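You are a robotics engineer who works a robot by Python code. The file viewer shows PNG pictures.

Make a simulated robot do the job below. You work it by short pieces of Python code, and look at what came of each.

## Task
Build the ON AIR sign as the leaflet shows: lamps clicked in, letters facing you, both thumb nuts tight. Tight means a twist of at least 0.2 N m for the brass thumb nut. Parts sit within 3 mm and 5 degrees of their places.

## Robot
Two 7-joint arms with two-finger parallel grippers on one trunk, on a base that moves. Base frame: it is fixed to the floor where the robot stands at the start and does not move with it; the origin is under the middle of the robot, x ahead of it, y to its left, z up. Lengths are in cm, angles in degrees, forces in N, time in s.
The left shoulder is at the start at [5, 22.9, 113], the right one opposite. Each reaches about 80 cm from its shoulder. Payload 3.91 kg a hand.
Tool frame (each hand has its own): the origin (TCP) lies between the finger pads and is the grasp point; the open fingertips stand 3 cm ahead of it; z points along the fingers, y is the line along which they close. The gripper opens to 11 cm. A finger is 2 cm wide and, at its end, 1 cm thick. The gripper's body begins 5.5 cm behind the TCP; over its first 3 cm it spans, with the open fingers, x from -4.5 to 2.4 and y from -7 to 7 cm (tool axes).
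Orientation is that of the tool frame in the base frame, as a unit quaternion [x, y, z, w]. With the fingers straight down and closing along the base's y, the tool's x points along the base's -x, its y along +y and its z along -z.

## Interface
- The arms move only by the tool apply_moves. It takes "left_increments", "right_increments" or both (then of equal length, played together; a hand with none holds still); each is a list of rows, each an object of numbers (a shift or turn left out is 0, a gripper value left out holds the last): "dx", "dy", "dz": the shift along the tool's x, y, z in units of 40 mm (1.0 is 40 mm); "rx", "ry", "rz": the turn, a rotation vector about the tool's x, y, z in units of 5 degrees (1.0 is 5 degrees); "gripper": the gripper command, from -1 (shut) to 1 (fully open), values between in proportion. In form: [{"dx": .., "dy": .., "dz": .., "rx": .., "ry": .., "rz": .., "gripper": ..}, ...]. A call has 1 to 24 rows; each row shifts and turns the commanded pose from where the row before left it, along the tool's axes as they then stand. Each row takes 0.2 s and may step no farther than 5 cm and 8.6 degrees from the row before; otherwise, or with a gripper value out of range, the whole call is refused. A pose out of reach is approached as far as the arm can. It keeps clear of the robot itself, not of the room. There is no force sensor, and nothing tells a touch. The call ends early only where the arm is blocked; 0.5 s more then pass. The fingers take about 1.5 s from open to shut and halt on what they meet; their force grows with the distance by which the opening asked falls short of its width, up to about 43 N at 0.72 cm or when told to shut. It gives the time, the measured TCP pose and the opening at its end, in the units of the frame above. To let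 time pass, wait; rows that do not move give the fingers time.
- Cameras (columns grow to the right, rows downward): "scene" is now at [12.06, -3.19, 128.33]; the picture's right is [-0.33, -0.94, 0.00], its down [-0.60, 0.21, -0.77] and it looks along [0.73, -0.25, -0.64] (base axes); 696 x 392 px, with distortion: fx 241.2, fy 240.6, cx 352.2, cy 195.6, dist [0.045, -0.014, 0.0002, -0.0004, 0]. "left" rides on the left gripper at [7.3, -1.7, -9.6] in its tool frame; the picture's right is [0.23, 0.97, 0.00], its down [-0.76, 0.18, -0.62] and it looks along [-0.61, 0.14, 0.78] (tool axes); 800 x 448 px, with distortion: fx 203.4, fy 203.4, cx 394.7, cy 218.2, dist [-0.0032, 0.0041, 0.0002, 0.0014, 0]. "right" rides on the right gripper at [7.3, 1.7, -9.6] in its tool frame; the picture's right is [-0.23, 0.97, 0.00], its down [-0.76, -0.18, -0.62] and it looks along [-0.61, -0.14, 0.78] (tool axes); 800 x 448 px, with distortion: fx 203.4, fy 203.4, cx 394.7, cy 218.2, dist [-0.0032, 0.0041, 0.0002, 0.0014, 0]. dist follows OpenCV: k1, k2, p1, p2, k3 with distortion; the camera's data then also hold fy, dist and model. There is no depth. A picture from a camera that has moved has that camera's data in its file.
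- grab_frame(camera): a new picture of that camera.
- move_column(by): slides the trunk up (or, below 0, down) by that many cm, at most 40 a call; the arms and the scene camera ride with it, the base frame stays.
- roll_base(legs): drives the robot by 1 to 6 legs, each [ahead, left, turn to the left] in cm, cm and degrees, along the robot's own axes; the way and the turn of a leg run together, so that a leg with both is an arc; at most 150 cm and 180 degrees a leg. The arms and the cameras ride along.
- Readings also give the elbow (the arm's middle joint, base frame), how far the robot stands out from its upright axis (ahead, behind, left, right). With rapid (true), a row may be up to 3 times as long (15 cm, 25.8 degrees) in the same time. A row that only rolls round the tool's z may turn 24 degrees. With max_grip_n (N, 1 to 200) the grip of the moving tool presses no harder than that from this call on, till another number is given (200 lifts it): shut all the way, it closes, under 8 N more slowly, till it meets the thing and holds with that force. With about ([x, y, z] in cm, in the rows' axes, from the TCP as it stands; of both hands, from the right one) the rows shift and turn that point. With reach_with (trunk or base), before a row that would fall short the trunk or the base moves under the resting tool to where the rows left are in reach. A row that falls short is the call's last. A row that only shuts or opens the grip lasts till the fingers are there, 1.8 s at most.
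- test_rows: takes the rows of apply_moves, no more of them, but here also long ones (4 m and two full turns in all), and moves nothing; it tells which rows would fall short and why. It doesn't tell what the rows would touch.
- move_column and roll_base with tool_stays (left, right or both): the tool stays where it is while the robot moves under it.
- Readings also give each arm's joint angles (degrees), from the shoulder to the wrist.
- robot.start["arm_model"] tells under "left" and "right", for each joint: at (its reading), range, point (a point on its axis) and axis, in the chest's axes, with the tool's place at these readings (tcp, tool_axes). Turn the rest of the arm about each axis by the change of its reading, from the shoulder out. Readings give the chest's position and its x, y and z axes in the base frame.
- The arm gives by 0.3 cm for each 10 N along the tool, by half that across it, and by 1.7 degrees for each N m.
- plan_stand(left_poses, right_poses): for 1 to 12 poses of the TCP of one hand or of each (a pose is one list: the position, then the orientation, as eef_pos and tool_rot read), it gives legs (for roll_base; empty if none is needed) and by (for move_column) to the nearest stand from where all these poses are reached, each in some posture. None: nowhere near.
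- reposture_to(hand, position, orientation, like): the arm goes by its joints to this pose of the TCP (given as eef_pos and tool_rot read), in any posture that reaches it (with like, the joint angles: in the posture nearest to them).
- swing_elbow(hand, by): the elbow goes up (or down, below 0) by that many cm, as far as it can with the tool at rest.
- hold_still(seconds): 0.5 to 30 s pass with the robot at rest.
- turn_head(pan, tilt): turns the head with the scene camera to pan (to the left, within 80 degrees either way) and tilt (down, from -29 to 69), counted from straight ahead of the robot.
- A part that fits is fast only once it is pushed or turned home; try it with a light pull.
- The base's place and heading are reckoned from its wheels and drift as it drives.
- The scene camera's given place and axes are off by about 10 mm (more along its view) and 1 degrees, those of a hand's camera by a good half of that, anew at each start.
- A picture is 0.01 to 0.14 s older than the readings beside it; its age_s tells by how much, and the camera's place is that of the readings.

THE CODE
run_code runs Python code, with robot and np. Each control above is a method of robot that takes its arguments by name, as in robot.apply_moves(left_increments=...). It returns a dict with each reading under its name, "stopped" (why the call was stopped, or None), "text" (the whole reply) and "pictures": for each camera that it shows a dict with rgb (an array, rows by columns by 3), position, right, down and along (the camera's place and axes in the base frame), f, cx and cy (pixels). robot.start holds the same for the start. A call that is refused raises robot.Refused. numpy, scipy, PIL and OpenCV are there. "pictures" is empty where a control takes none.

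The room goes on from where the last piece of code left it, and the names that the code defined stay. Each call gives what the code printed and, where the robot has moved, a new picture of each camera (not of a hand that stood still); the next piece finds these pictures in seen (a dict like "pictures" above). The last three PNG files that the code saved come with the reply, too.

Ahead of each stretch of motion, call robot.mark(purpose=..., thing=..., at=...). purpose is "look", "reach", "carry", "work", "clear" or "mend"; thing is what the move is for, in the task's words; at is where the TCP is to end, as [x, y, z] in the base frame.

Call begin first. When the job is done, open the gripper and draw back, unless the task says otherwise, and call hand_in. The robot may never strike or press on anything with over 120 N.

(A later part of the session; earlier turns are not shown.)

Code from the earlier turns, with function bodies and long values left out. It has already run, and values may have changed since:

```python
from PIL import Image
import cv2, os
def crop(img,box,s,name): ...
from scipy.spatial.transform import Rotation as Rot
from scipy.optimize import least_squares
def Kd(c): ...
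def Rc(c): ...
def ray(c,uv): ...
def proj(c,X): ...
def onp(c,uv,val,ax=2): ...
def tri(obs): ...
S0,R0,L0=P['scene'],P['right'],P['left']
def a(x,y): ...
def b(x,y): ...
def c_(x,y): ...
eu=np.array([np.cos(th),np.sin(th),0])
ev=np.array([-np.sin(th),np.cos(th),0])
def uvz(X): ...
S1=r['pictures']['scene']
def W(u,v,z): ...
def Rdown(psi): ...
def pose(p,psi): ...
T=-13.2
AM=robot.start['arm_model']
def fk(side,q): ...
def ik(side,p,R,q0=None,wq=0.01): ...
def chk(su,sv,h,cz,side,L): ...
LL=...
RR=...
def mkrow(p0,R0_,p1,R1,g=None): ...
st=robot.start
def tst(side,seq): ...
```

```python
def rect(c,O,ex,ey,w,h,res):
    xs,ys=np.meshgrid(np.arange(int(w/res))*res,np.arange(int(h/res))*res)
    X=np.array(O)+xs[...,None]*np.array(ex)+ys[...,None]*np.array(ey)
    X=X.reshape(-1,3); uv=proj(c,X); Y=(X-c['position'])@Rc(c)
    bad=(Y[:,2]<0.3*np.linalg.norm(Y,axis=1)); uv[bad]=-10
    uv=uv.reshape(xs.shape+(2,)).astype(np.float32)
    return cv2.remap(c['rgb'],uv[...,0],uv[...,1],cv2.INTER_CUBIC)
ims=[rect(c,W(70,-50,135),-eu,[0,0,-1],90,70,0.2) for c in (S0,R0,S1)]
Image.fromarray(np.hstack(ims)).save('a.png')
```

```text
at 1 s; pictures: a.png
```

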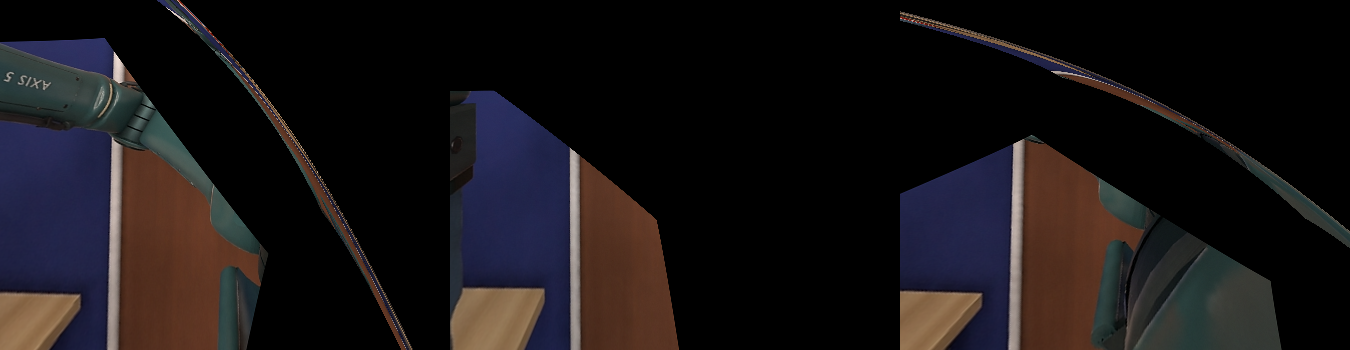

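```python
d=W(30,17,0)[:2]; t_=np.radians(-35.2)
al=(t_/2)/np.sin(t_/2)*np.array([[np.cos(-t_/2),-np.sin(-t_/2)],[np.sin(-t_/2),np.cos(-t_/2)]])@d
print(d,al)
endR=W(30,17,0)+Rot.from_euler('z',-35.2,degrees=True).apply([35.47,-21.78,109.79])
robot.mark(purpose='reach',thing='lamps and sign on the table',at=[float(x) for x in endR])
r=robot.turn_head(pan=-3,tilt=42)
r=robot.roll_base(legs=[[float(al[0]),float(al[1]),-35.2]])
print(r['text'])
```

```text
[33.09  9.7 ] [29.06 19.56]
clock: 4.9
left_eef_pos: [76.33, -11.33, 107.27]
left_tool_rot: [0.282, 0.96, 0.0, 0.0]
left_width: 11.0
left_joint angles: [100.3, 19.1, -80.2, 83.8, -81.4, 104.0, -113.4]
left_elbow: [79.23, 17.61, 118.64]
right_eef_pos: [51.32, -27.47, 109.85]
right_tool_rot: [0.282, 0.96, 0.0, 0.001]
right_width: 11.0
right_joint angles: [94.4, 53.1, -62.7, 119.2, -71.3, 115.2, -109.0]
right_elbow: [29.33, -42.49, 115.52]
trunk travel left (down, up): [-35.0, 15.3]
robot x, y, heading: [33.44, 10.1, -32.8]
stands out: [52.2, 29.5, 37.6, 53.5]
chest position: [33.35, 9.98, 113.02]
chest axes: [[0.8412, -0.5407, 0.0005], [0.5407, 0.8412, 0.0002], [-0.0005, 0.0001, 1.0]]
head pan, tilt: [-3.0, 42.1]
at 5 s; pictures: scene, right, left
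```

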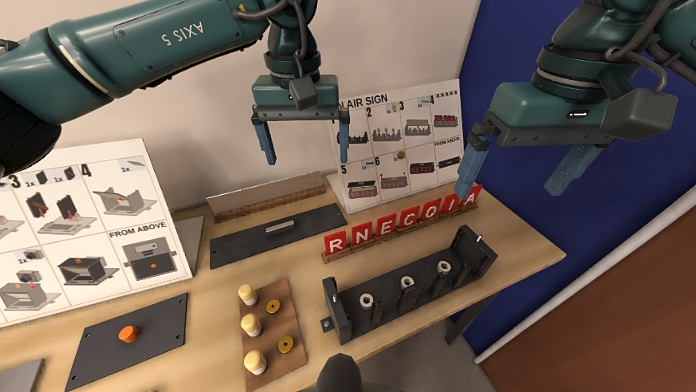

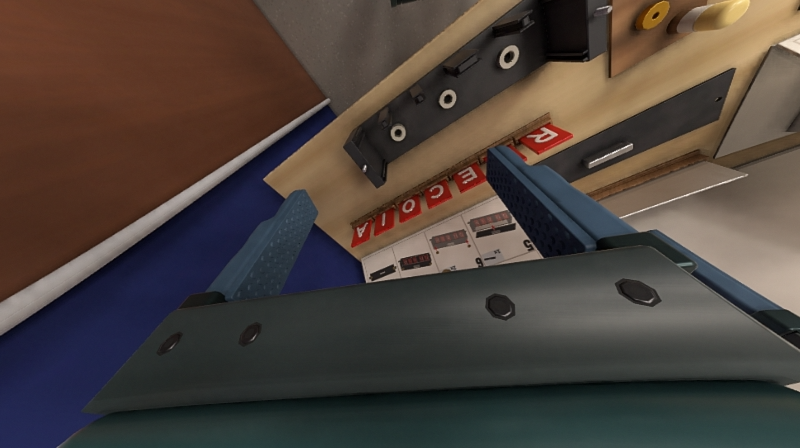

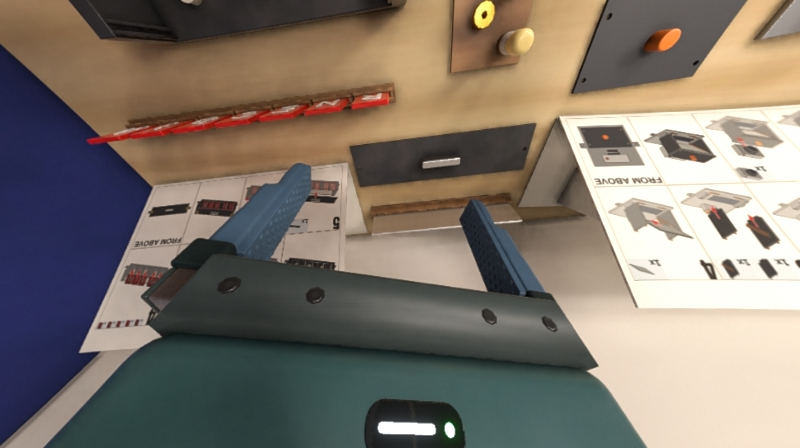

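```python
S2,R2,L2=seen['scene'],seen['right'],seen['left']; st=r; st2=r
for c in (S2,R2,L2): print({a:b for a,b in c.items() if a in('position','right','down','along')})
def avg(cam,n=6):
    ps=[robot.grab_frame(camera=cam)['pictures'][cam] for _ in range(n)]
    c=dict(ps[-1]); c['rgb']=np.clip(np.mean([p['rgb'].astype(float) for p in ps],0).round(),0,255).astype(np.uint8)
    c['allpos']=np.array([p['position'] for p in ps])
    return c
S2=avg('scene');R2=avg('right');L2=avg('left');print(L2['allpos'])
crop(S2['rgb'],(320,70,490,220),8,'a.png')
crop(S2['rgb'],(200,170,520,392),5,'b.png')
im=Image.fromarray(L2['rgb']).crop((70,150,360,360)).rotate(180); im.resize((1450,1050),Image.LANCZOS).save('c.png')
```

```text
{'position': array([ 43.45,   2.94, 127.94]), 'right': array([-0.58, -0.81, -0.  ]), 'down': array([-0.54,  0.39, -0.74]), 'along': array([ 0.6 , -0.43, -0.67])}
{'position': array([ 46.19, -22.1 , 119.42]), 'right': array([ 0.72,  0.7 , -0.  ]), 'down': array([ 0.54, -0.56,  0.62]), 'along': array([ 0.43, -0.45, -0.78])}
{'position': array([ 69.22,  -8.83, 116.91]), 'right': array([ 0.34,  0.94, -0.  ]), 'down': array([ 0.74, -0.26,  0.62]), 'along': array([ 0.59, -0.21, -0.78])}
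[[ 69.22  -8.83 116.91]
 [ 69.22  -8.83 116.91]
 [ 69.22  -8.83 116.91]
 [ 69.22  -8.83 116.91]
 [ 69.22  -8.83 116.91]
 [ 69.22  -8.83 116.91]]
at 5 s; pictures: a.png, b.png, c.png
```

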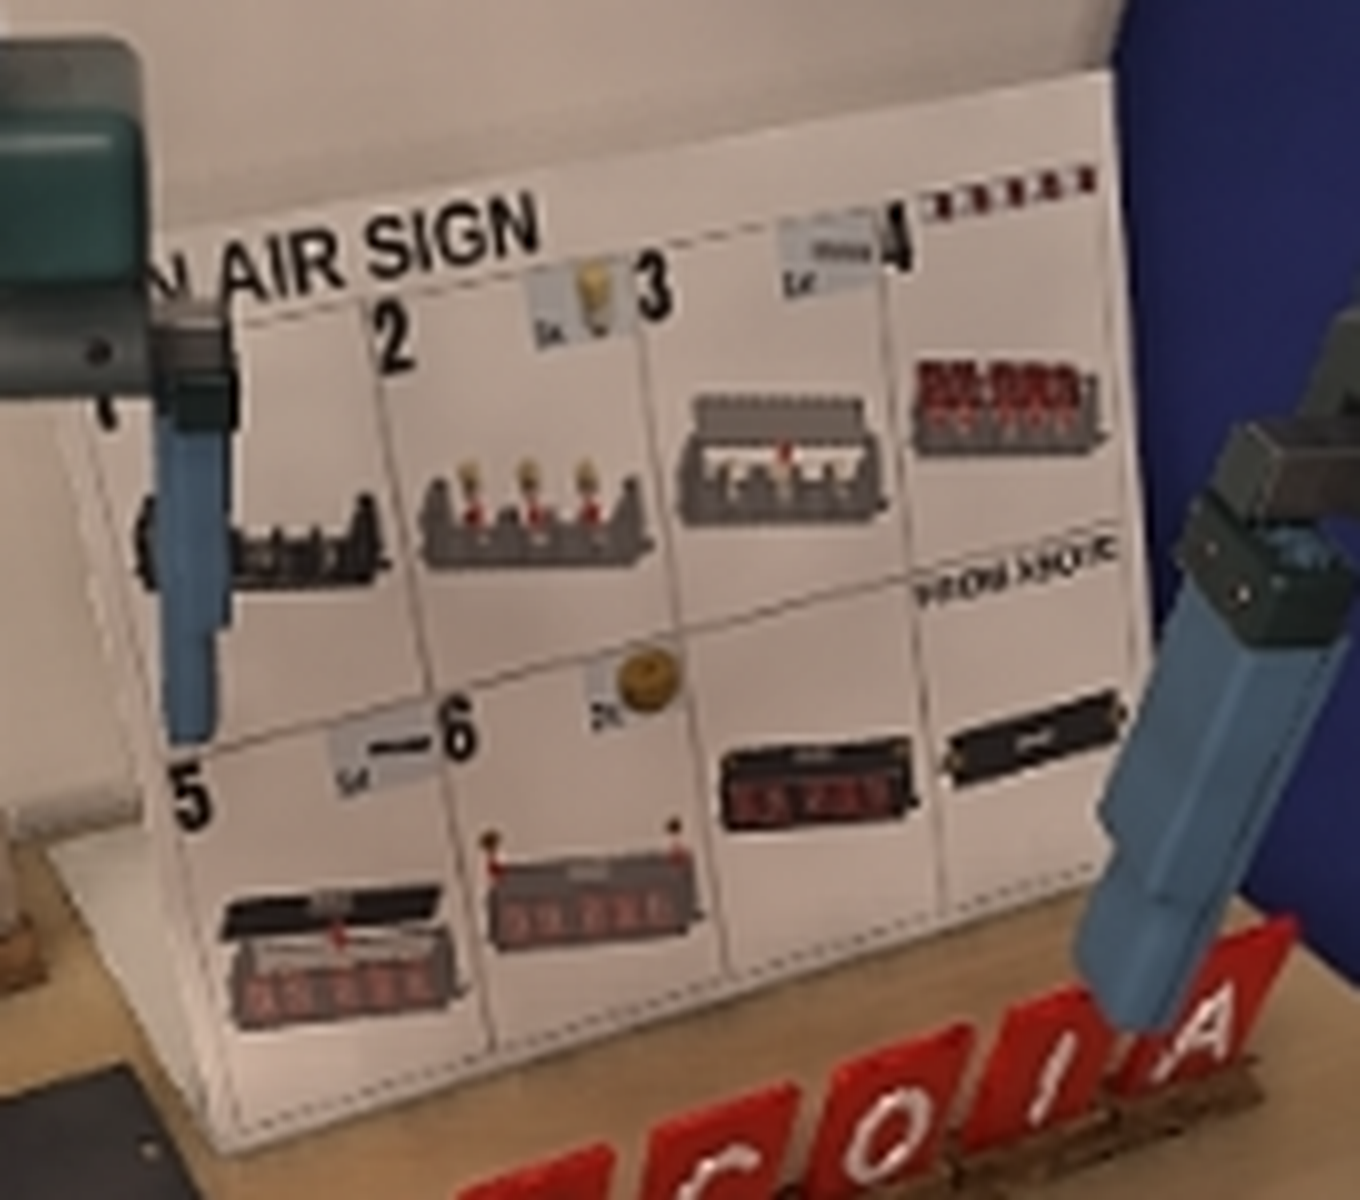

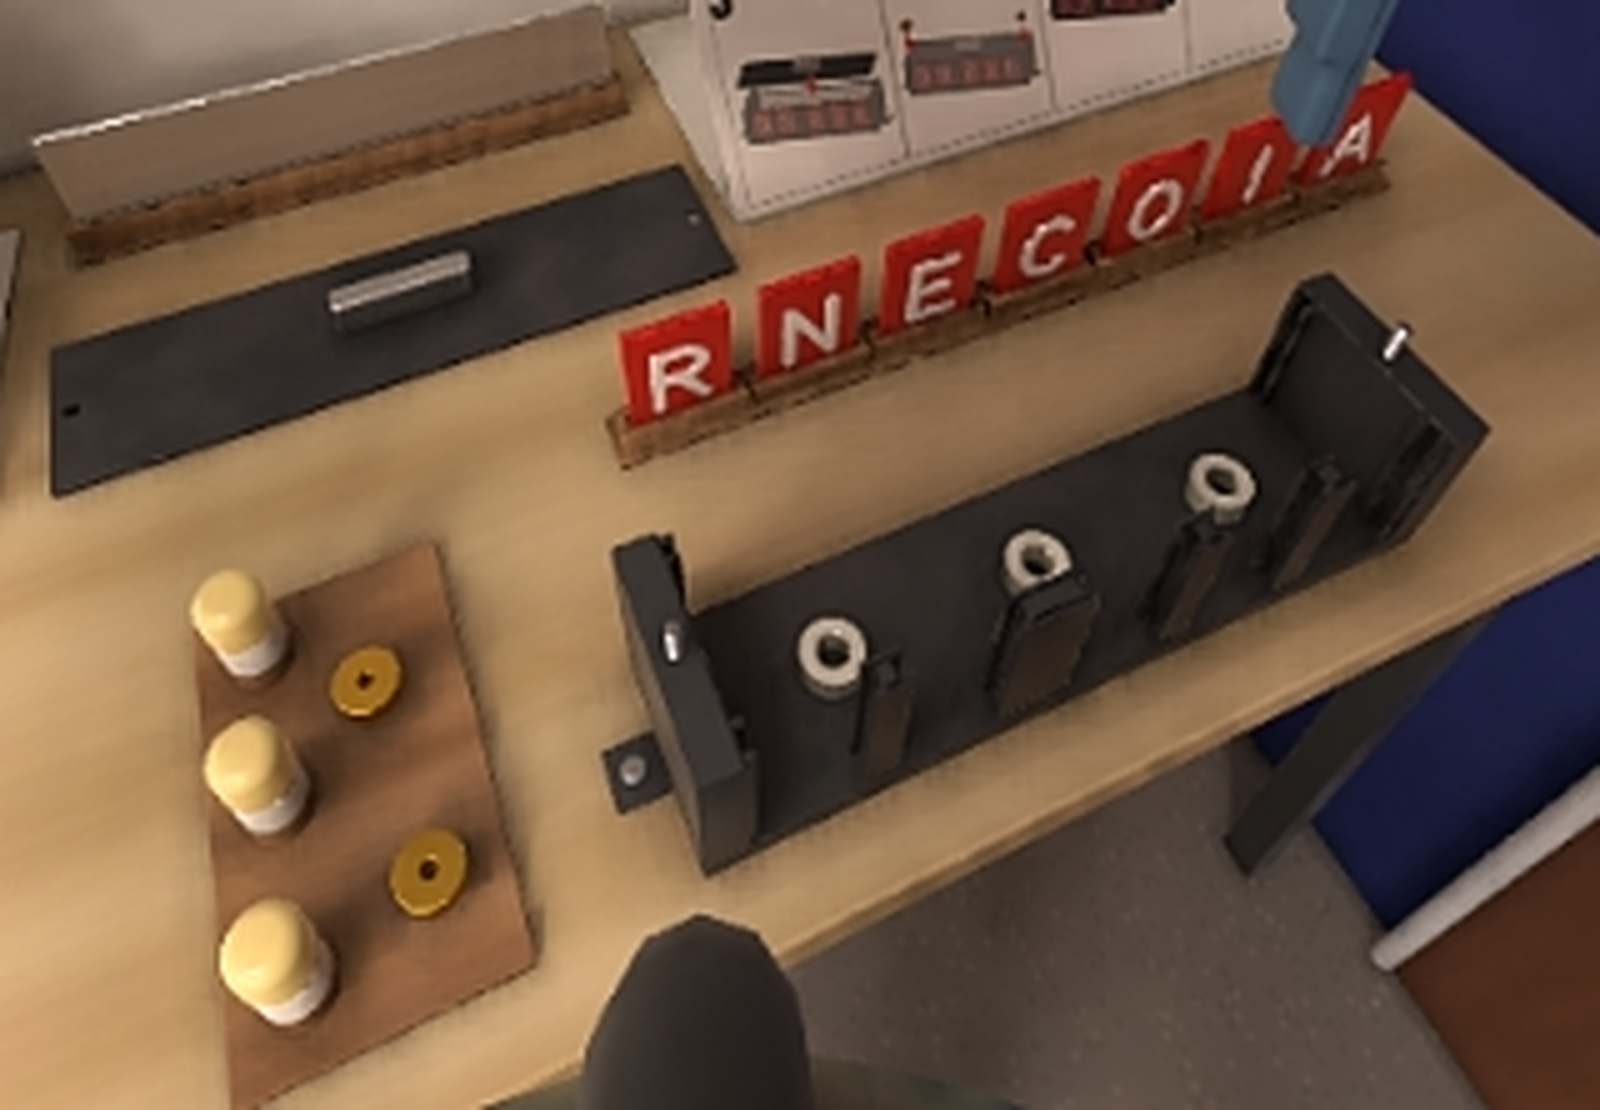

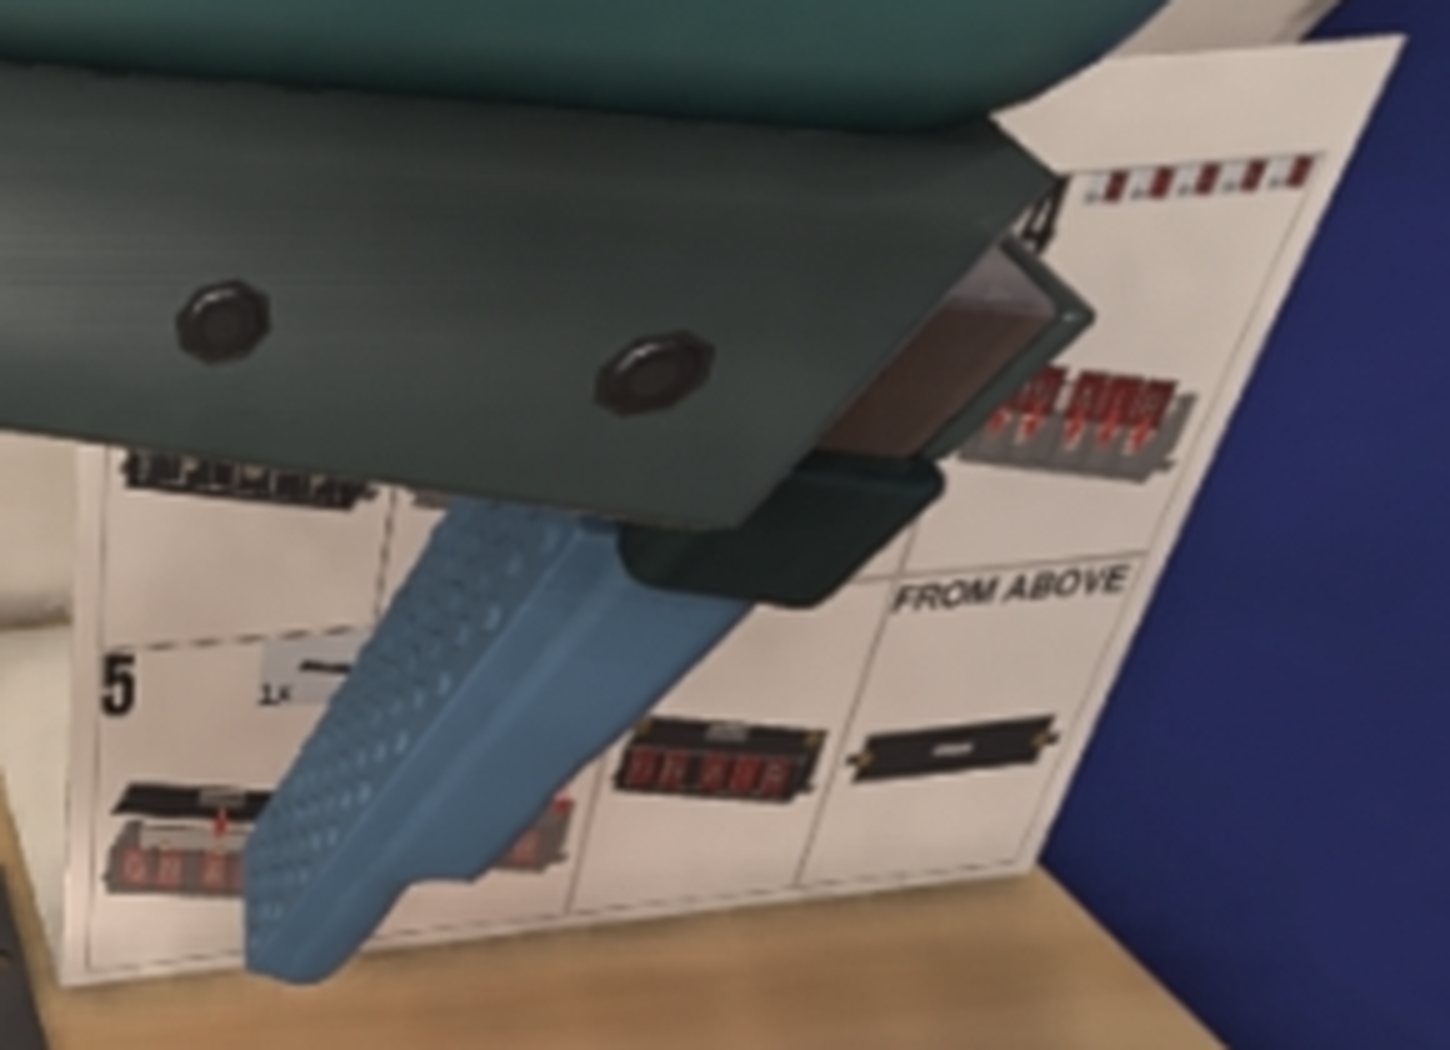

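```python
from PIL import ImageDraw
def zoom(c,box,s,name,gam=1.0,pts=None,lines=None):
    img=c['rgb'] if isinstance(c,dict) else c
    img=(255*(img/255.)**gam).astype(np.uint8)
    im=Image.fromarray(img).crop(box); im=im.resize((int(im.width*s),int(im.height*s)),Image.BICUBIC)
    d=ImageDraw.Draw(im)
    f=lambda p:((p[0]+.5-box[0])*s,(p[1]+.5-box[1])*s)
    if pts is not None:
        for p in pts:
            x,y=f(p); d.line([x-4,y,x+4,y],fill=(0,255,0)); d.line([x,y-4,x,y+4],fill=(0,255,0))
    if lines is not None:
        for l in lines: d.line([f(p) for p in l],fill=(0,255,255))
    if name: im.save(name)
    return im
def Z(box,s): return lambda x,y:(box[0]+x/s-.5,box[1]+y/s-.5)
zoom(R2,(250,60,550,300),5,'a.png',0.7)
zoom(R2,(470,0,770,240),5,'b.png',0.7)
zoom(L2,(330,0,730,260),4,'c.png',0.8)
```

```text
at 5 s; pictures: a.png, b.png, c.png
```

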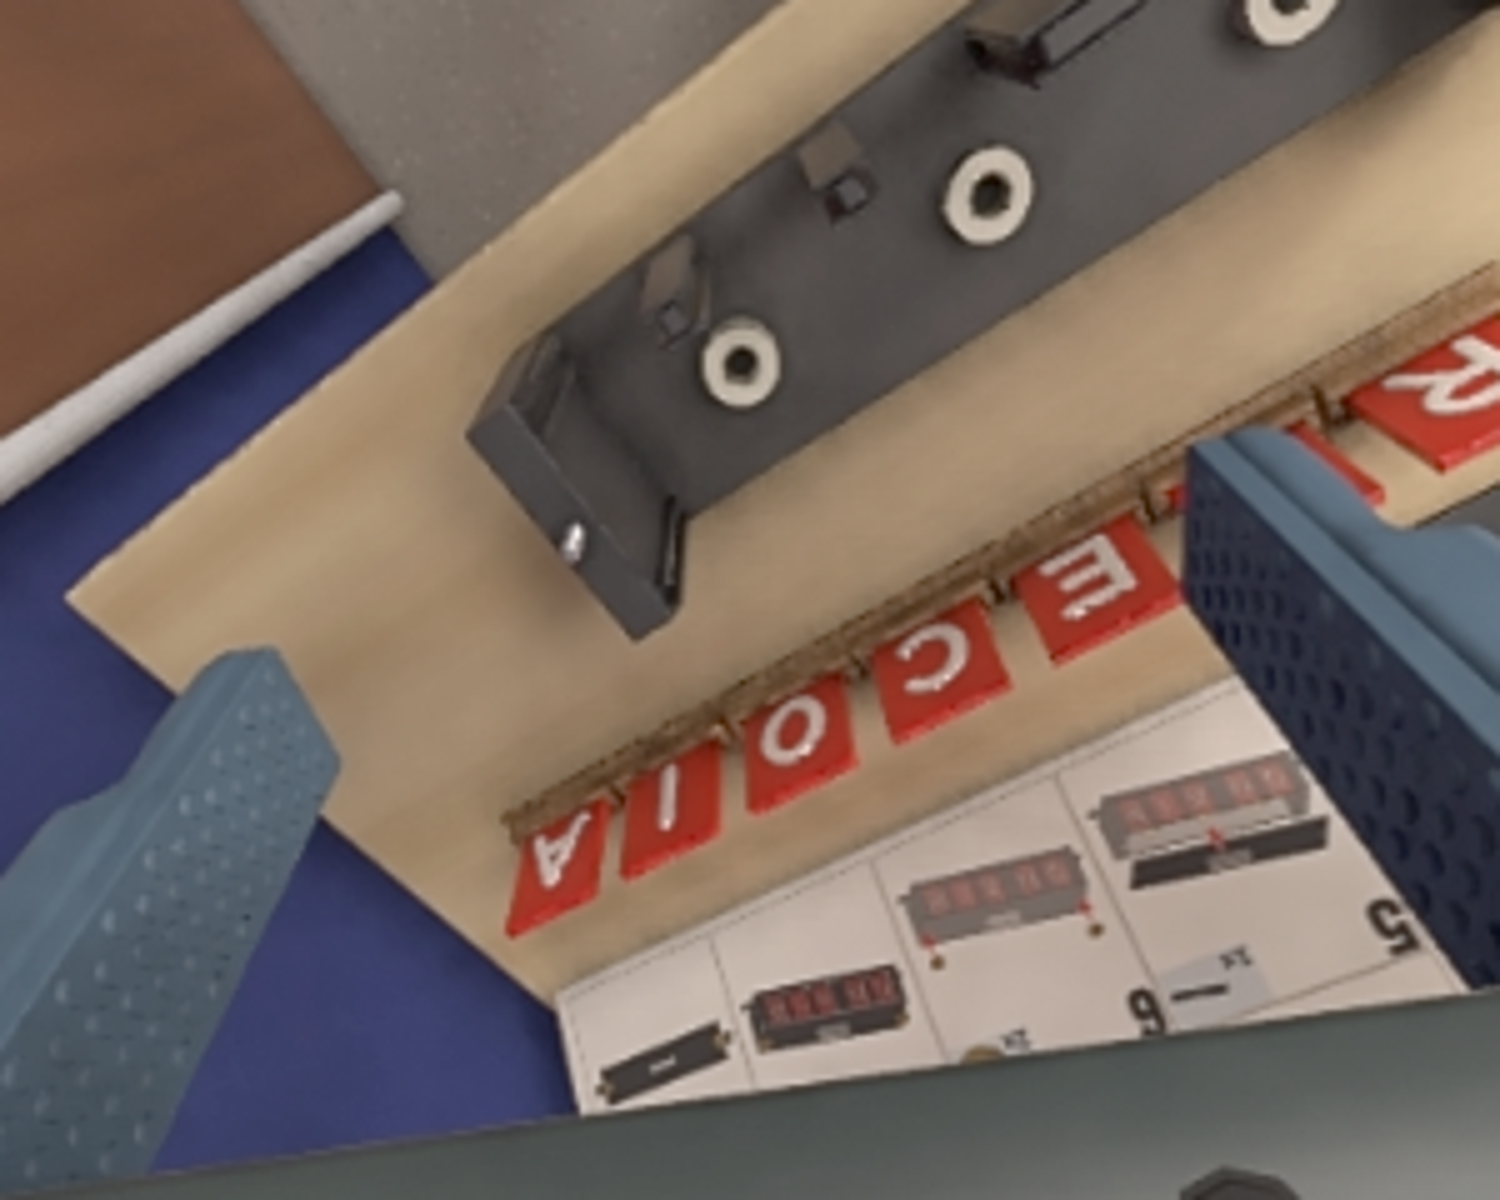

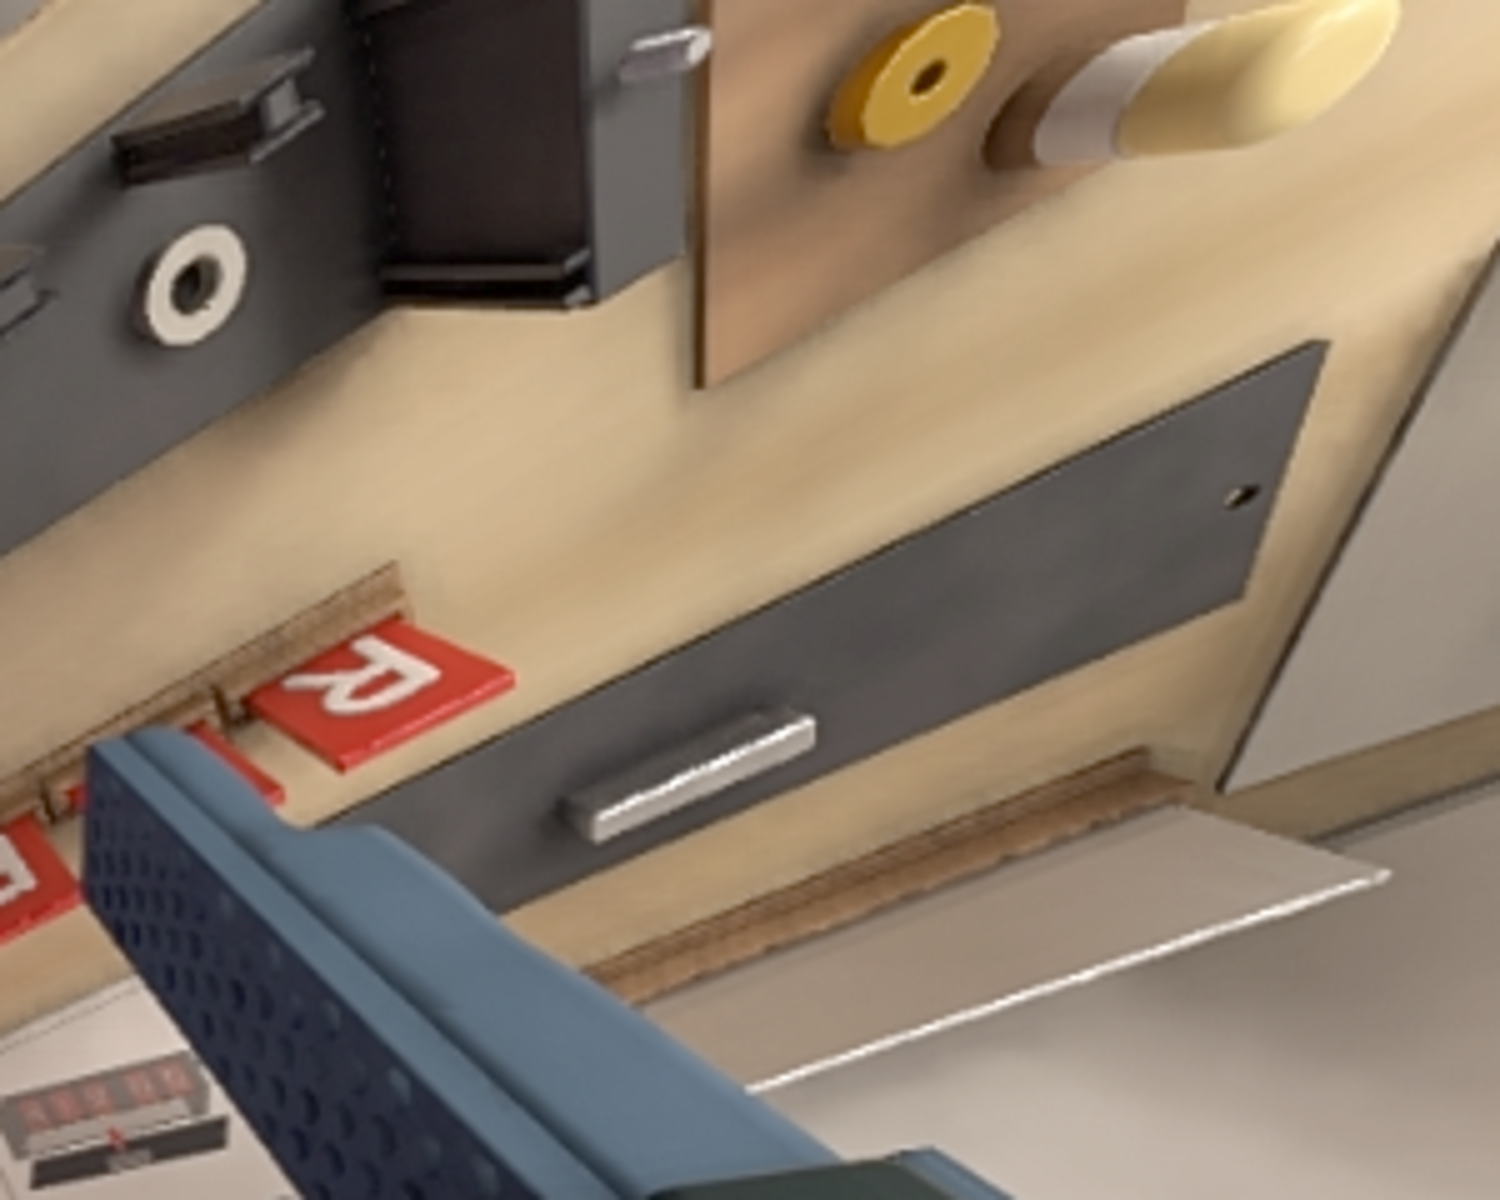

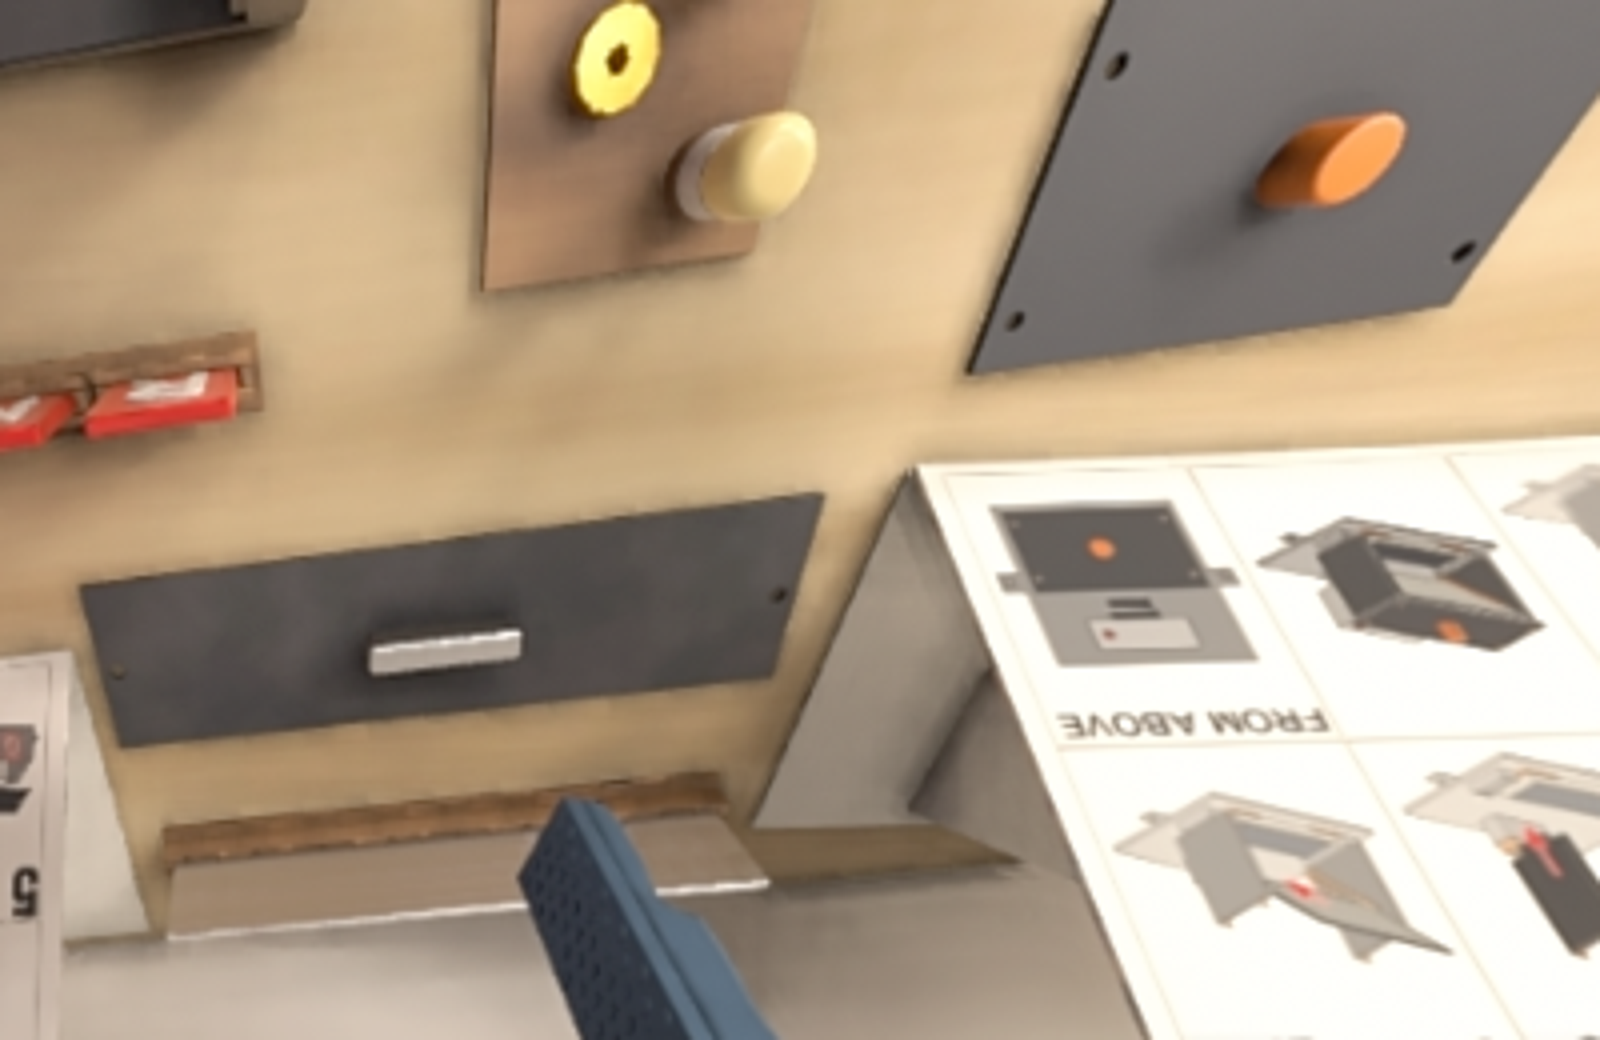

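```python
V={}   # views
def addview(n,c,cam,stand=1,rd=None): V[n]=dict(c=c,cam=cam,stand=stand,obs={},rd=rd)
for n,c,cam,s in [('S0',S0,'scene',0),('R0',R0,'right',0),('L0',L0,'left',0),('S2',S2,'scene',1),('R2',R2,'right',1),('L2',L2,'left',1)]: addview(n,c,cam,s,robot.start if s==0 else st2)
def ob(n,z,**k):
    for a_,p in k.items(): V[n]['obs'][a_]=np.array(z(*p))
ob('S0',Z((220,70),5),sockM=(712,727),sockR=(878,713),studR=(1016,606),nutN=(237,783),nutF=(243,688),matFR=(290,853),matFL=(88,870),matBR=(325,643),tableC=(1460,812),lidFL=(107,565),lidBL=(135,493),lidBR=(595,470),screwL=(385,781),R_TL=(467,518),R_TR=(550,514),panelTR=(562,337),wROF=(1056,682),leafBL=(617,508))
ob('R0',Z((250,150),5),sockM=(833,276),sockL=(1045,277),studR=(444,389),studL=(1262,391),R_TL=(1093,570),R_TR=(992,570),wROF=(409,270),wROB=(447,438),wLOB=(1229,443),lidFR=(876,549))
ob('L0',Z((0,0),3),sockL=(857,464),studR=(22,221),nutN=(1109,550),nutF=(1082,634),matFR=(1097,480),matFL=(1228,540),matBR=(1022,660),screwL=(1002,503),lidFL=(1143,778),holeL=(1116,802),tpBR=(1203,769),tpFR=(1255,699))
ob('S2',Z((200,170),5),sockL=(832,651),sockM=(1036,559),sockR=(1221,482),studR=(1402,331),nutF=(365,680),nutN=(428,871),matFR=(536,965),matBR=(435,539),screwL=(633,768),lidFL=(55,494),lidBL=(51,352),lidBR=(681,165),lidFR=(737,266),holeL=(71,410),holeR=(693,219),panelTL=(35,143),panelTR=(606,5),wROF=(1491,429),wROB=(1331,271),wLOB=(612,548),wLOF=(697,787),R_TL=(620,334),R_TR=(724,303),A_TR=(1411,74),leafBL=(738,221))
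ob('R2',Z((250,60),5),sockR=(741,364),sockM=(988,195),studR=(571,552),wROF=(466,433),wROB=(638,643),tableC=(65,598),A_TR=(508,935))
ob('R2',Z((470,0),5),sockL=(195,285),studL=(697,47),nutF=(929,77),matBR=(706,388),lidFL=(1329,343),lidBL=(1243,597),holeL=(1242,496),panelTL=(1390,875),R_TL=(514,679),R_TR=(343,765),wLOB=(683,255))
ob('L2',Z((330,0),4),nutF=(617,60),matBR=(484,290),lidFL=(824,492),lidBL=(774,677),lidFR=(79,586),lidBR=(121,747),holeL=(779,595),holeR=(118,672),panelTL=(769,884),panelTR=(168,936),R_TL=(235,408),R_TR=(87,428),leafBL=(73,652),tpBR=(973,373))
V['S2']['obs']['tableC']=np.array([566.3,255.2]);V['S2']['obs']['tpBR']=np.array([187.8,291.8]);V['S2']['obs']['tpFR']=np.array([184.6,343.5])
V['L2']['obs']['A_TR']=np.array([87.5,141.])
CAMS=['scene','right','left']
cal={k:np.zeros(6) for k in CAMS}; vcor={}; base0=np.zeros(3); PTS={}
def corr(n,cal_=None,vc=None,b0=None):
    v=V[n]; c=dict(v['c']); k=(cal_ or cal)[v['cam']]; R=Rc(c); p=np.array(c['position'],float)
    p=p+R@k[:3]; R=R@Rot.from_rotvec(np.radians(k[3:])).as_matrix()
    w=(vc if vc is not None else vcor).get(n,np.zeros(6))
    p=p+w[:3]; R=Rot.from_rotvec(np.radians(w[3:])).as_matrix()@R
    if v['stand']==0:
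        b=base0 if b0 is None else b0; Q=Rot.from_euler('z',b[2],degrees=True).as_matrix(); p=Q@p+[b[0],b[1],0]; R=Q@R
    c['position']=p;c['right'],c['down'],c['along']=R.T; return c
def BA(extra=None,verbose=True):
    global cal,vcor,base0,PTS
    names=sorted({a for v in V.values() for a in v['obs'] if sum(a in w['obs'] for w in V.values())>1})
    vs=list(V)
    X0=[PTS[a] if a in PTS else tri([(corr(n),V[n]['obs'][a]) for n in vs if a in V[n]['obs']])[0] for a in names]
    x0=np.r_[np.concatenate([cal[k] for k in CAMS]),base0,np.concatenate([vcor.get(n,np.zeros(6)) for n in vs]),np.ravel(X0)]
    def un(x):
        return {k:x[6*i:6*i+6] for i,k in enumerate(CAMS)},x[18:21],{n:x[21+6*i:27+6*i] for i,n in enumerate(vs)},dict(zip(names,x[21+6*len(vs):].reshape(-1,3)))
    def f(x,rep=False):
        cl,b,vc,Pn=un(x); res=[]
        for n in vs:
            ks=[a for a in V[n]['obs'] if a in Pn]
            if ks:
                e=proj(corr(n,cl,vc,b),[Pn[a] for a in ks])-np.array([V[n]['obs'][a] for a in ks])
                if rep: print(n,'rms %.2f'%np.sqrt((e**2).mean()),{a:tuple(np.round(q,1)) for a,q in zip(ks,e) if np.abs(q).max()>0.7})
                res.append(e.ravel()/0.35)
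            res.append(vc[n]/np.array([.08]*3+[.08]*3))
        res+= [cl['scene']/np.array([.8,.8,1.2,.8,.8,.8]),cl['right']/np.array([.4]*3+[.5]*3),cl['left']/np.array([.4]*3+[.5]*3),b/np.array([2,2,2.])]
        if extra: res.append(np.array(extra(Pn,cl)))
        return np.concatenate(res)
    s=least_squares(f,x0,loss='soft_l1',f_scale=2.,x_scale=1.)
    cal,base0,vcor,Pn=un(s.x); PTS.update(Pn)
    if verbose:
        f(s.x,True); C=np.linalg.inv(s.jac.T@s.jac); sd=np.sqrt(np.diag(C))
        for i,k in enumerate(CAMS): print(k,cal[k],'sd',sd[6*i:6*i+6])
        print('base0',base0)
def level(Pn,cl):
    out=[]
    for g in (['lidFL','lidBL','lidFR','lidBR','holeL','holeR'],['sockL','sockM','sockR'],['nutN','nutF'],['matFR','matFL','matBR'],['wROF','wROB','wLOB','wLOF'],['studL','studR'],['panelTL','panelTR'],['R_TL','R_TR','A_TR']):
        z=np.array([Pn[a][2] for a in g if a in Pn]); out+=list((z-z.mean())/0.03)
    return out
BA(level)
for k,p in PTS.items(): print(k,p,uvz(p))
```

```text
S0 rms 0.31 {'matFR': (np.float64(-0.8), np.float64(-0.1)), 'screwL': (np.float64(0.8), np.float64(-0.2))}
R0 rms 0.34 {'lidFR': (np.float64(1.2), np.float64(-0.1))}
L0 rms 0.41 {'matBR': (np.float64(-1.2), np.float64(-0.6))}
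S2 rms 0.28 {'tableC': (np.float64(0.2), np.float64(-0.8)), 'tpBR': (np.float64(-0.7), np.float64(-0.1))}
R2 rms 0.28 {'R_TL': (np.float64(1.0), np.float64(0.3))}
L2 rms 0.20 {}
scene [-0.05 -0.7  -0.83 -0.98  0.29  0.14] sd [0.29 0.33 0.47 0.19 0.27 0.24]
right [-0.    0.1   1.04 -0.46 -0.09  0.28] sd [0.32 0.28 0.42 0.18 0.24 0.26]
left [ 0.17 -0.16 -0.55 -0.48  0.2   0.01] sd [0.3  0.31 0.44 0.18 0.23 0.26]
base0 [ 0.44 -0.27  1.14]
A_TR [ 63.3  -54.45  86.52] [ 74.06 -38.56  86.52]
R_TL [ 73.19 -10.92  86.52] [73.75  6.08 86.52]
R_TR [ 72.07 -15.73  86.53] [73.76  1.14 86.53]
holeL [90.25 10.05 78.93] [85.57 30.4  78.93]
holeR [ 83.25 -21.11  78.93] [85.87 -1.54 78.93]
leafBL [ 81.41 -22.73  79.24] [84.45 -3.54 79.24]
lidBL [94.65  9.99 78.92] [89.87 31.34 78.92]
lidBR [ 87.23 -22.86  78.93] [90.14 -2.33 78.93]
lidFL [86.09 11.76 78.93] [81.13 31.11 78.93]
lidFR [ 78.76 -21.05  78.92] [81.49 -2.51 78.92]
matBR [73.81 -1.03 78.89] [72.1  15.86 78.89]
matFL [59.37 12.35 78.88] [54.98 25.58 78.88]
matFR [57.2   2.7  78.88] [55.07 15.69 78.88]
nutF [69.04  3.69 80.4 ] [66.37 19.36 80.4 ]
nutN [61.43  4.47 80.41] [58.78 18.38 80.41]
panelTL [101.09   6.51  86.57] [96.93 29.42 86.57]
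panelTR [ 94.38 -22.59  86.57] [97.05 -0.44 86.57]
screwL [60.47 -3.17 79.02] [59.6  10.72 79.02]
sockL [ 58.89 -11.56  81.04] [59.97  2.19 81.04]
sockM [ 56.77 -20.92  81.05] [60.05 -7.4  81.05]
sockR [ 54.66 -30.16  81.06] [ 60.1  -16.88  81.06]
studL [60.04 -5.3  89.09] [59.66  8.55 89.09]
studR [ 52.98 -36.28  89.09] [ 59.87 -23.22  89.09]
tableC [ 40.46 -58.43  78.24] [ 52.73 -47.64  78.24]
tpBR [83.1  16.9  79.02] [77.04 35.42 79.02]
tpFR [71.78 18.4  80.72] [65.68 34.3  80.72]
wLOB [64.53 -5.42 87.45] [64.07  9.46 87.45]
wROB [ 57.16 -38.18  87.45] [ 64.37 -24.12  87.45]
wROF [ 48.55 -36.2   87.45] [ 55.54 -24.16  87.45]
at 5 s; pictures: none, as the robot has not moved
```

```python
def toolpose(rd,side): return np.array(rd[side+'_eef_pos'],float),Rot.from_quat(rd[side+'_tool_rot'])
for n in ['R0','R2','L0','L2']:
    side=V[n]['cam']; p,R=toolpose(V[n]['rd'],side); c=V[n]['c']
    print(n,R.inv().apply(c['position']-p),np.round(R.inv().as_matrix()@Rc(c),4).T.tolist())
def nomcam(side):
    c=dict(R2 if side=='right' else L2); s=1 if side=='right' else -1
    c['position']=np.array([7.3,1.7*s,-9.6]); c['right']=np.array([-0.2278*s,0.9737,0]); c['down']=np.array([-0.7613,-0.1783*s,-0.6233]); c['along']=np.array([-0.6069,-0.1420*s,0.7820]); return c
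def toolcam(side,k=None):
    c=nomcam(side); k=cal[side] if k is None else k; R=Rc(c)
    c['position']=c['position']+R@k[:3]; R=R@Rot.from_rotvec(np.radians(k[3:])).as_matrix(); c['right'],c['down'],c['along']=R.T; return c
def fingerlines(c,w):
    L=[]
    for s in (-1,1):
        y=s*w/2; L.append(proj(c,[[1,y,-4],[1,y,3],[-1,y,3],[-1,y,-4]])); L.append(proj(c,[[1,y,3],[1,y+s,3],[1,y+s,0]]))
    return L
zoom(R2,(190,130,630,320),3.5,'a.png',0.7,lines=fingerlines(toolcam('right',np.zeros(6)),11))
zoom(R2,(190,130,630,320),3.5,'b.png',0.7,lines=fingerlines(toolcam('right'),11))
zoom(L2,(170,140,610,330),3.5,'c.png',0.7,lines=fingerlines(toolcam('left'),11))
```

```text
R0 [ 7.19  1.52 -9.61] [[-0.2279, 0.9737, 0.0004], [-0.7612, -0.1779, -0.6236], [-0.6071, -0.1425, 0.7817]]
R2 [ 7.2   1.75 -9.58] [[-0.2278, 0.9737, 0.0016], [-0.7629, -0.1775, -0.6217], [-0.605, -0.1428, 0.7833]]
L0 [ 7.51 -1.57 -9.55] [[0.2278, 0.9737, 0.0015], [-0.7603, 0.1788, -0.6245], [-0.6083, 0.1411, 0.781]]
L2 [ 7.33 -1.74 -9.64] [[0.2256, 0.9742, 0.0002], [-0.7621, 0.1767, -0.6229], [-0.6069, 0.1404, 0.7823]]
at 5 s; pictures: a.png, b.png, c.png
```

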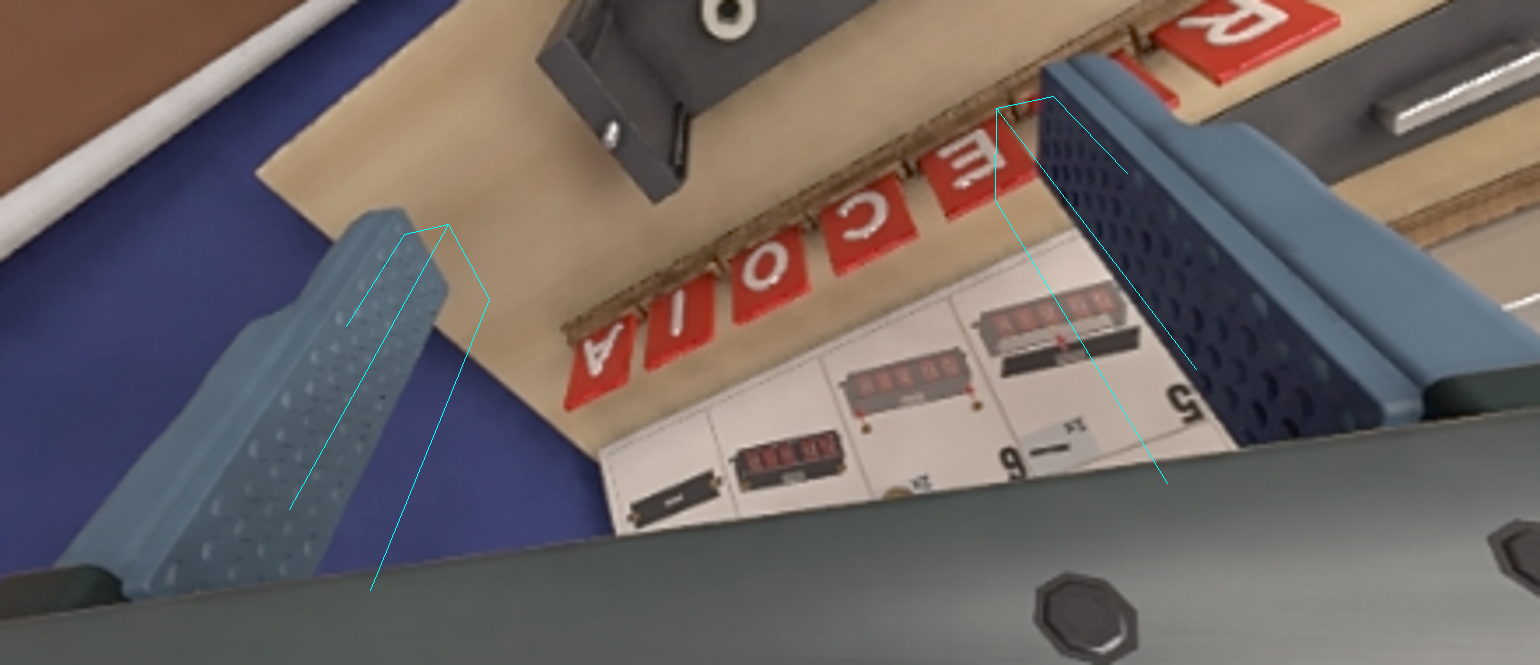

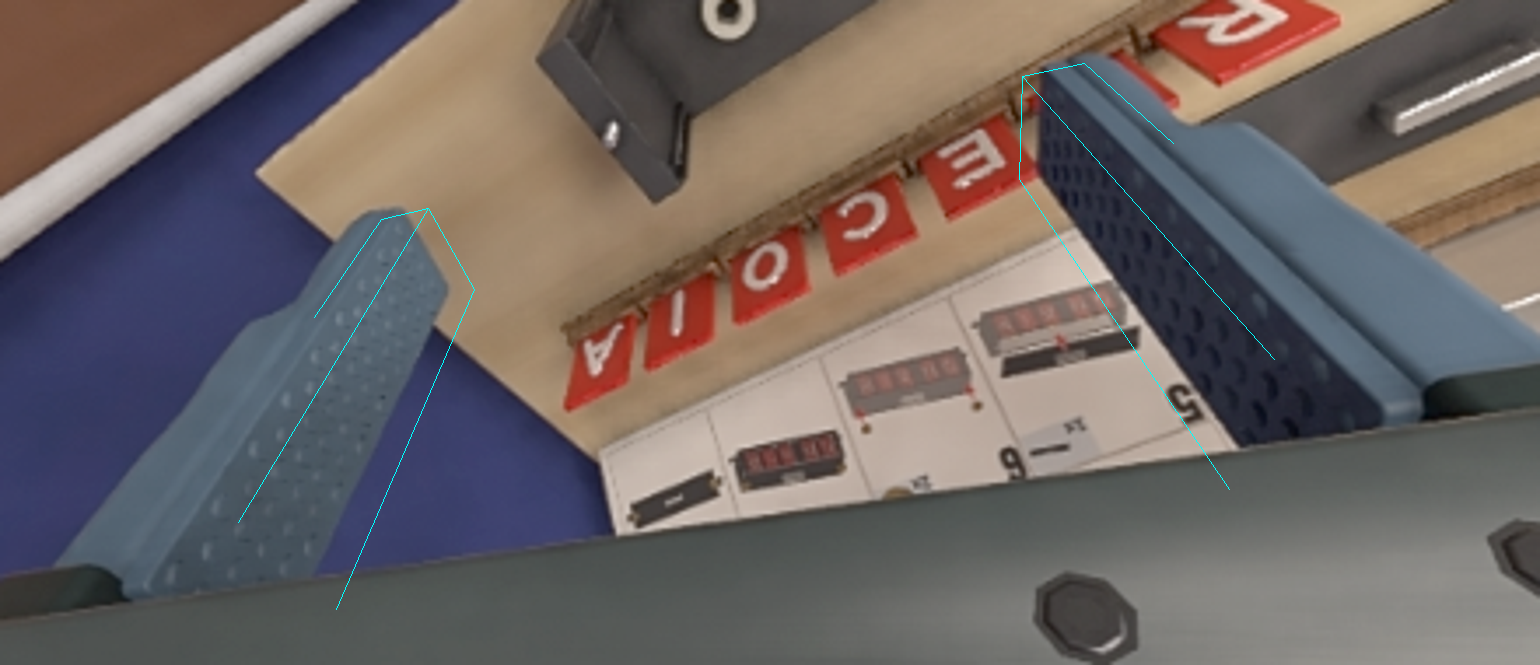

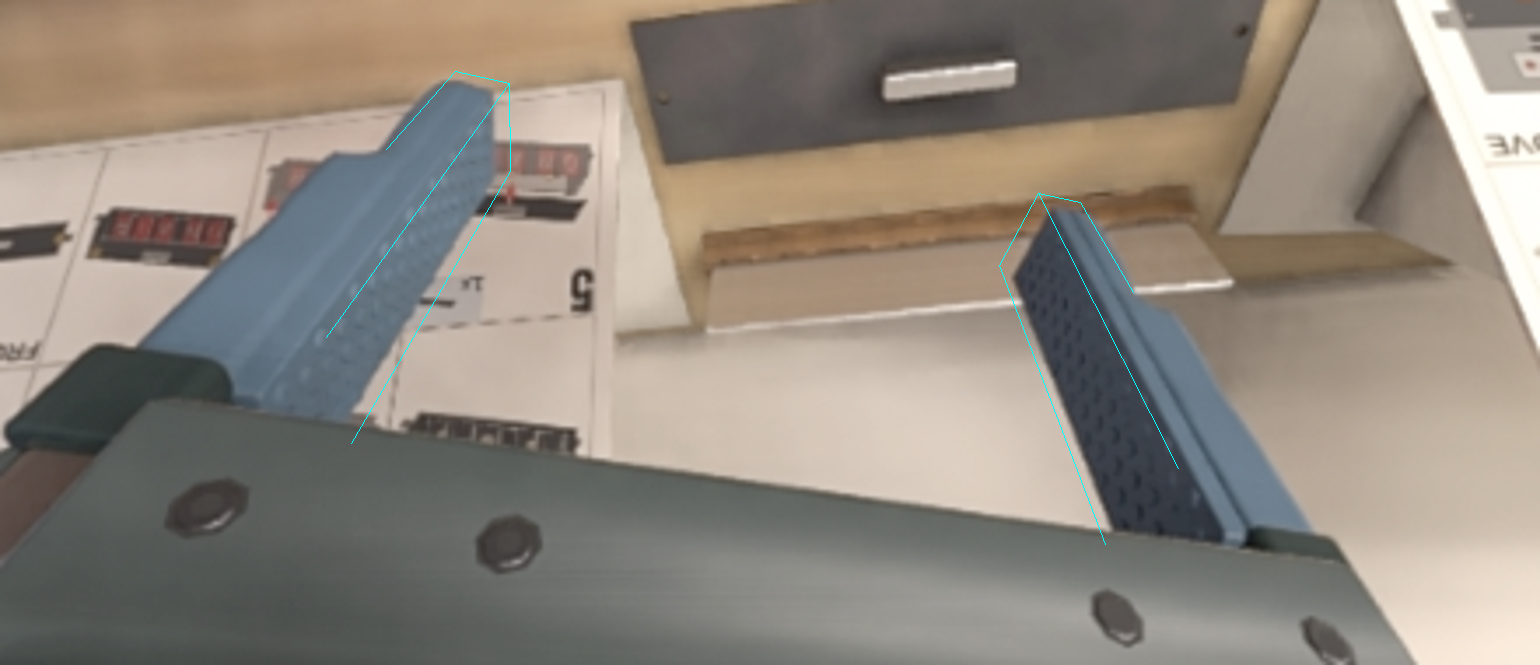

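```python
T=-12.8; th=np.radians(T); eu=np.array([np.cos(th),np.sin(th),0]); ev=np.array([-np.sin(th),np.cos(th),0])
del V['S2']['obs']['tpFR']; PTS.pop('tpFR')
zoom(R2,(140,130,700,370),2.8,'a.png',0.7)
zoom(L2,(140,140,620,380),3.3,'b.png',0.7)
def blob(c,uv,r=18):
    x,y=map(int,uv); g=c['rgb'][y-r:y+r+1,x-r:x+r+1].astype(float)
    gm=g[...,1]-g[...,0]   # screw is neutral, body greenish
    l=g.mean(2); bg=np.median(np.r_[l[0],l[-1],l[:,0],l[:,-1]])
    m=(l<bg*0.8).astype(np.uint8); cs,_=cv2.findContours(m,cv2.RETR_EXTERNAL,cv2.CHAIN_APPROX_NONE)
    cn=cv2.convexHull(max(cs,key=cv2.contourArea)); M=cv2.moments(cn)
    return np.array([x-r+M['m10']/M['m00'],y-r+M['m01']/M['m00']]),M['m00']
for p,r_ in [((170,342),18),((250,334),18),((500,306),20),((638,292),28)]: print(blob(R2,p,r_))
for p,r_ in [((229,285),18),((315,295),16),((489,316),14),((549,324),14)]: print(blob(L2,p,r_))
zoom(corr('S2'),(225,270,305,390),9,'c.png',1.0)
```

```text
(array([169.29, 343.27]), 262.0)
(array([249.84, 333.95]), 320.0)
(array([499.76, 306.41]), 586.0)
(array([639.42, 282.04]), 1912.0)
(array([228.6, 284.9]), 275.5)
(array([314.81, 295.06]), 227.0)
(array([488.84, 316.01]), 161.5)
(array([548.93, 323.56]), 119.5)
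at 5 s; pictures: a.png, b.png, c.png
```

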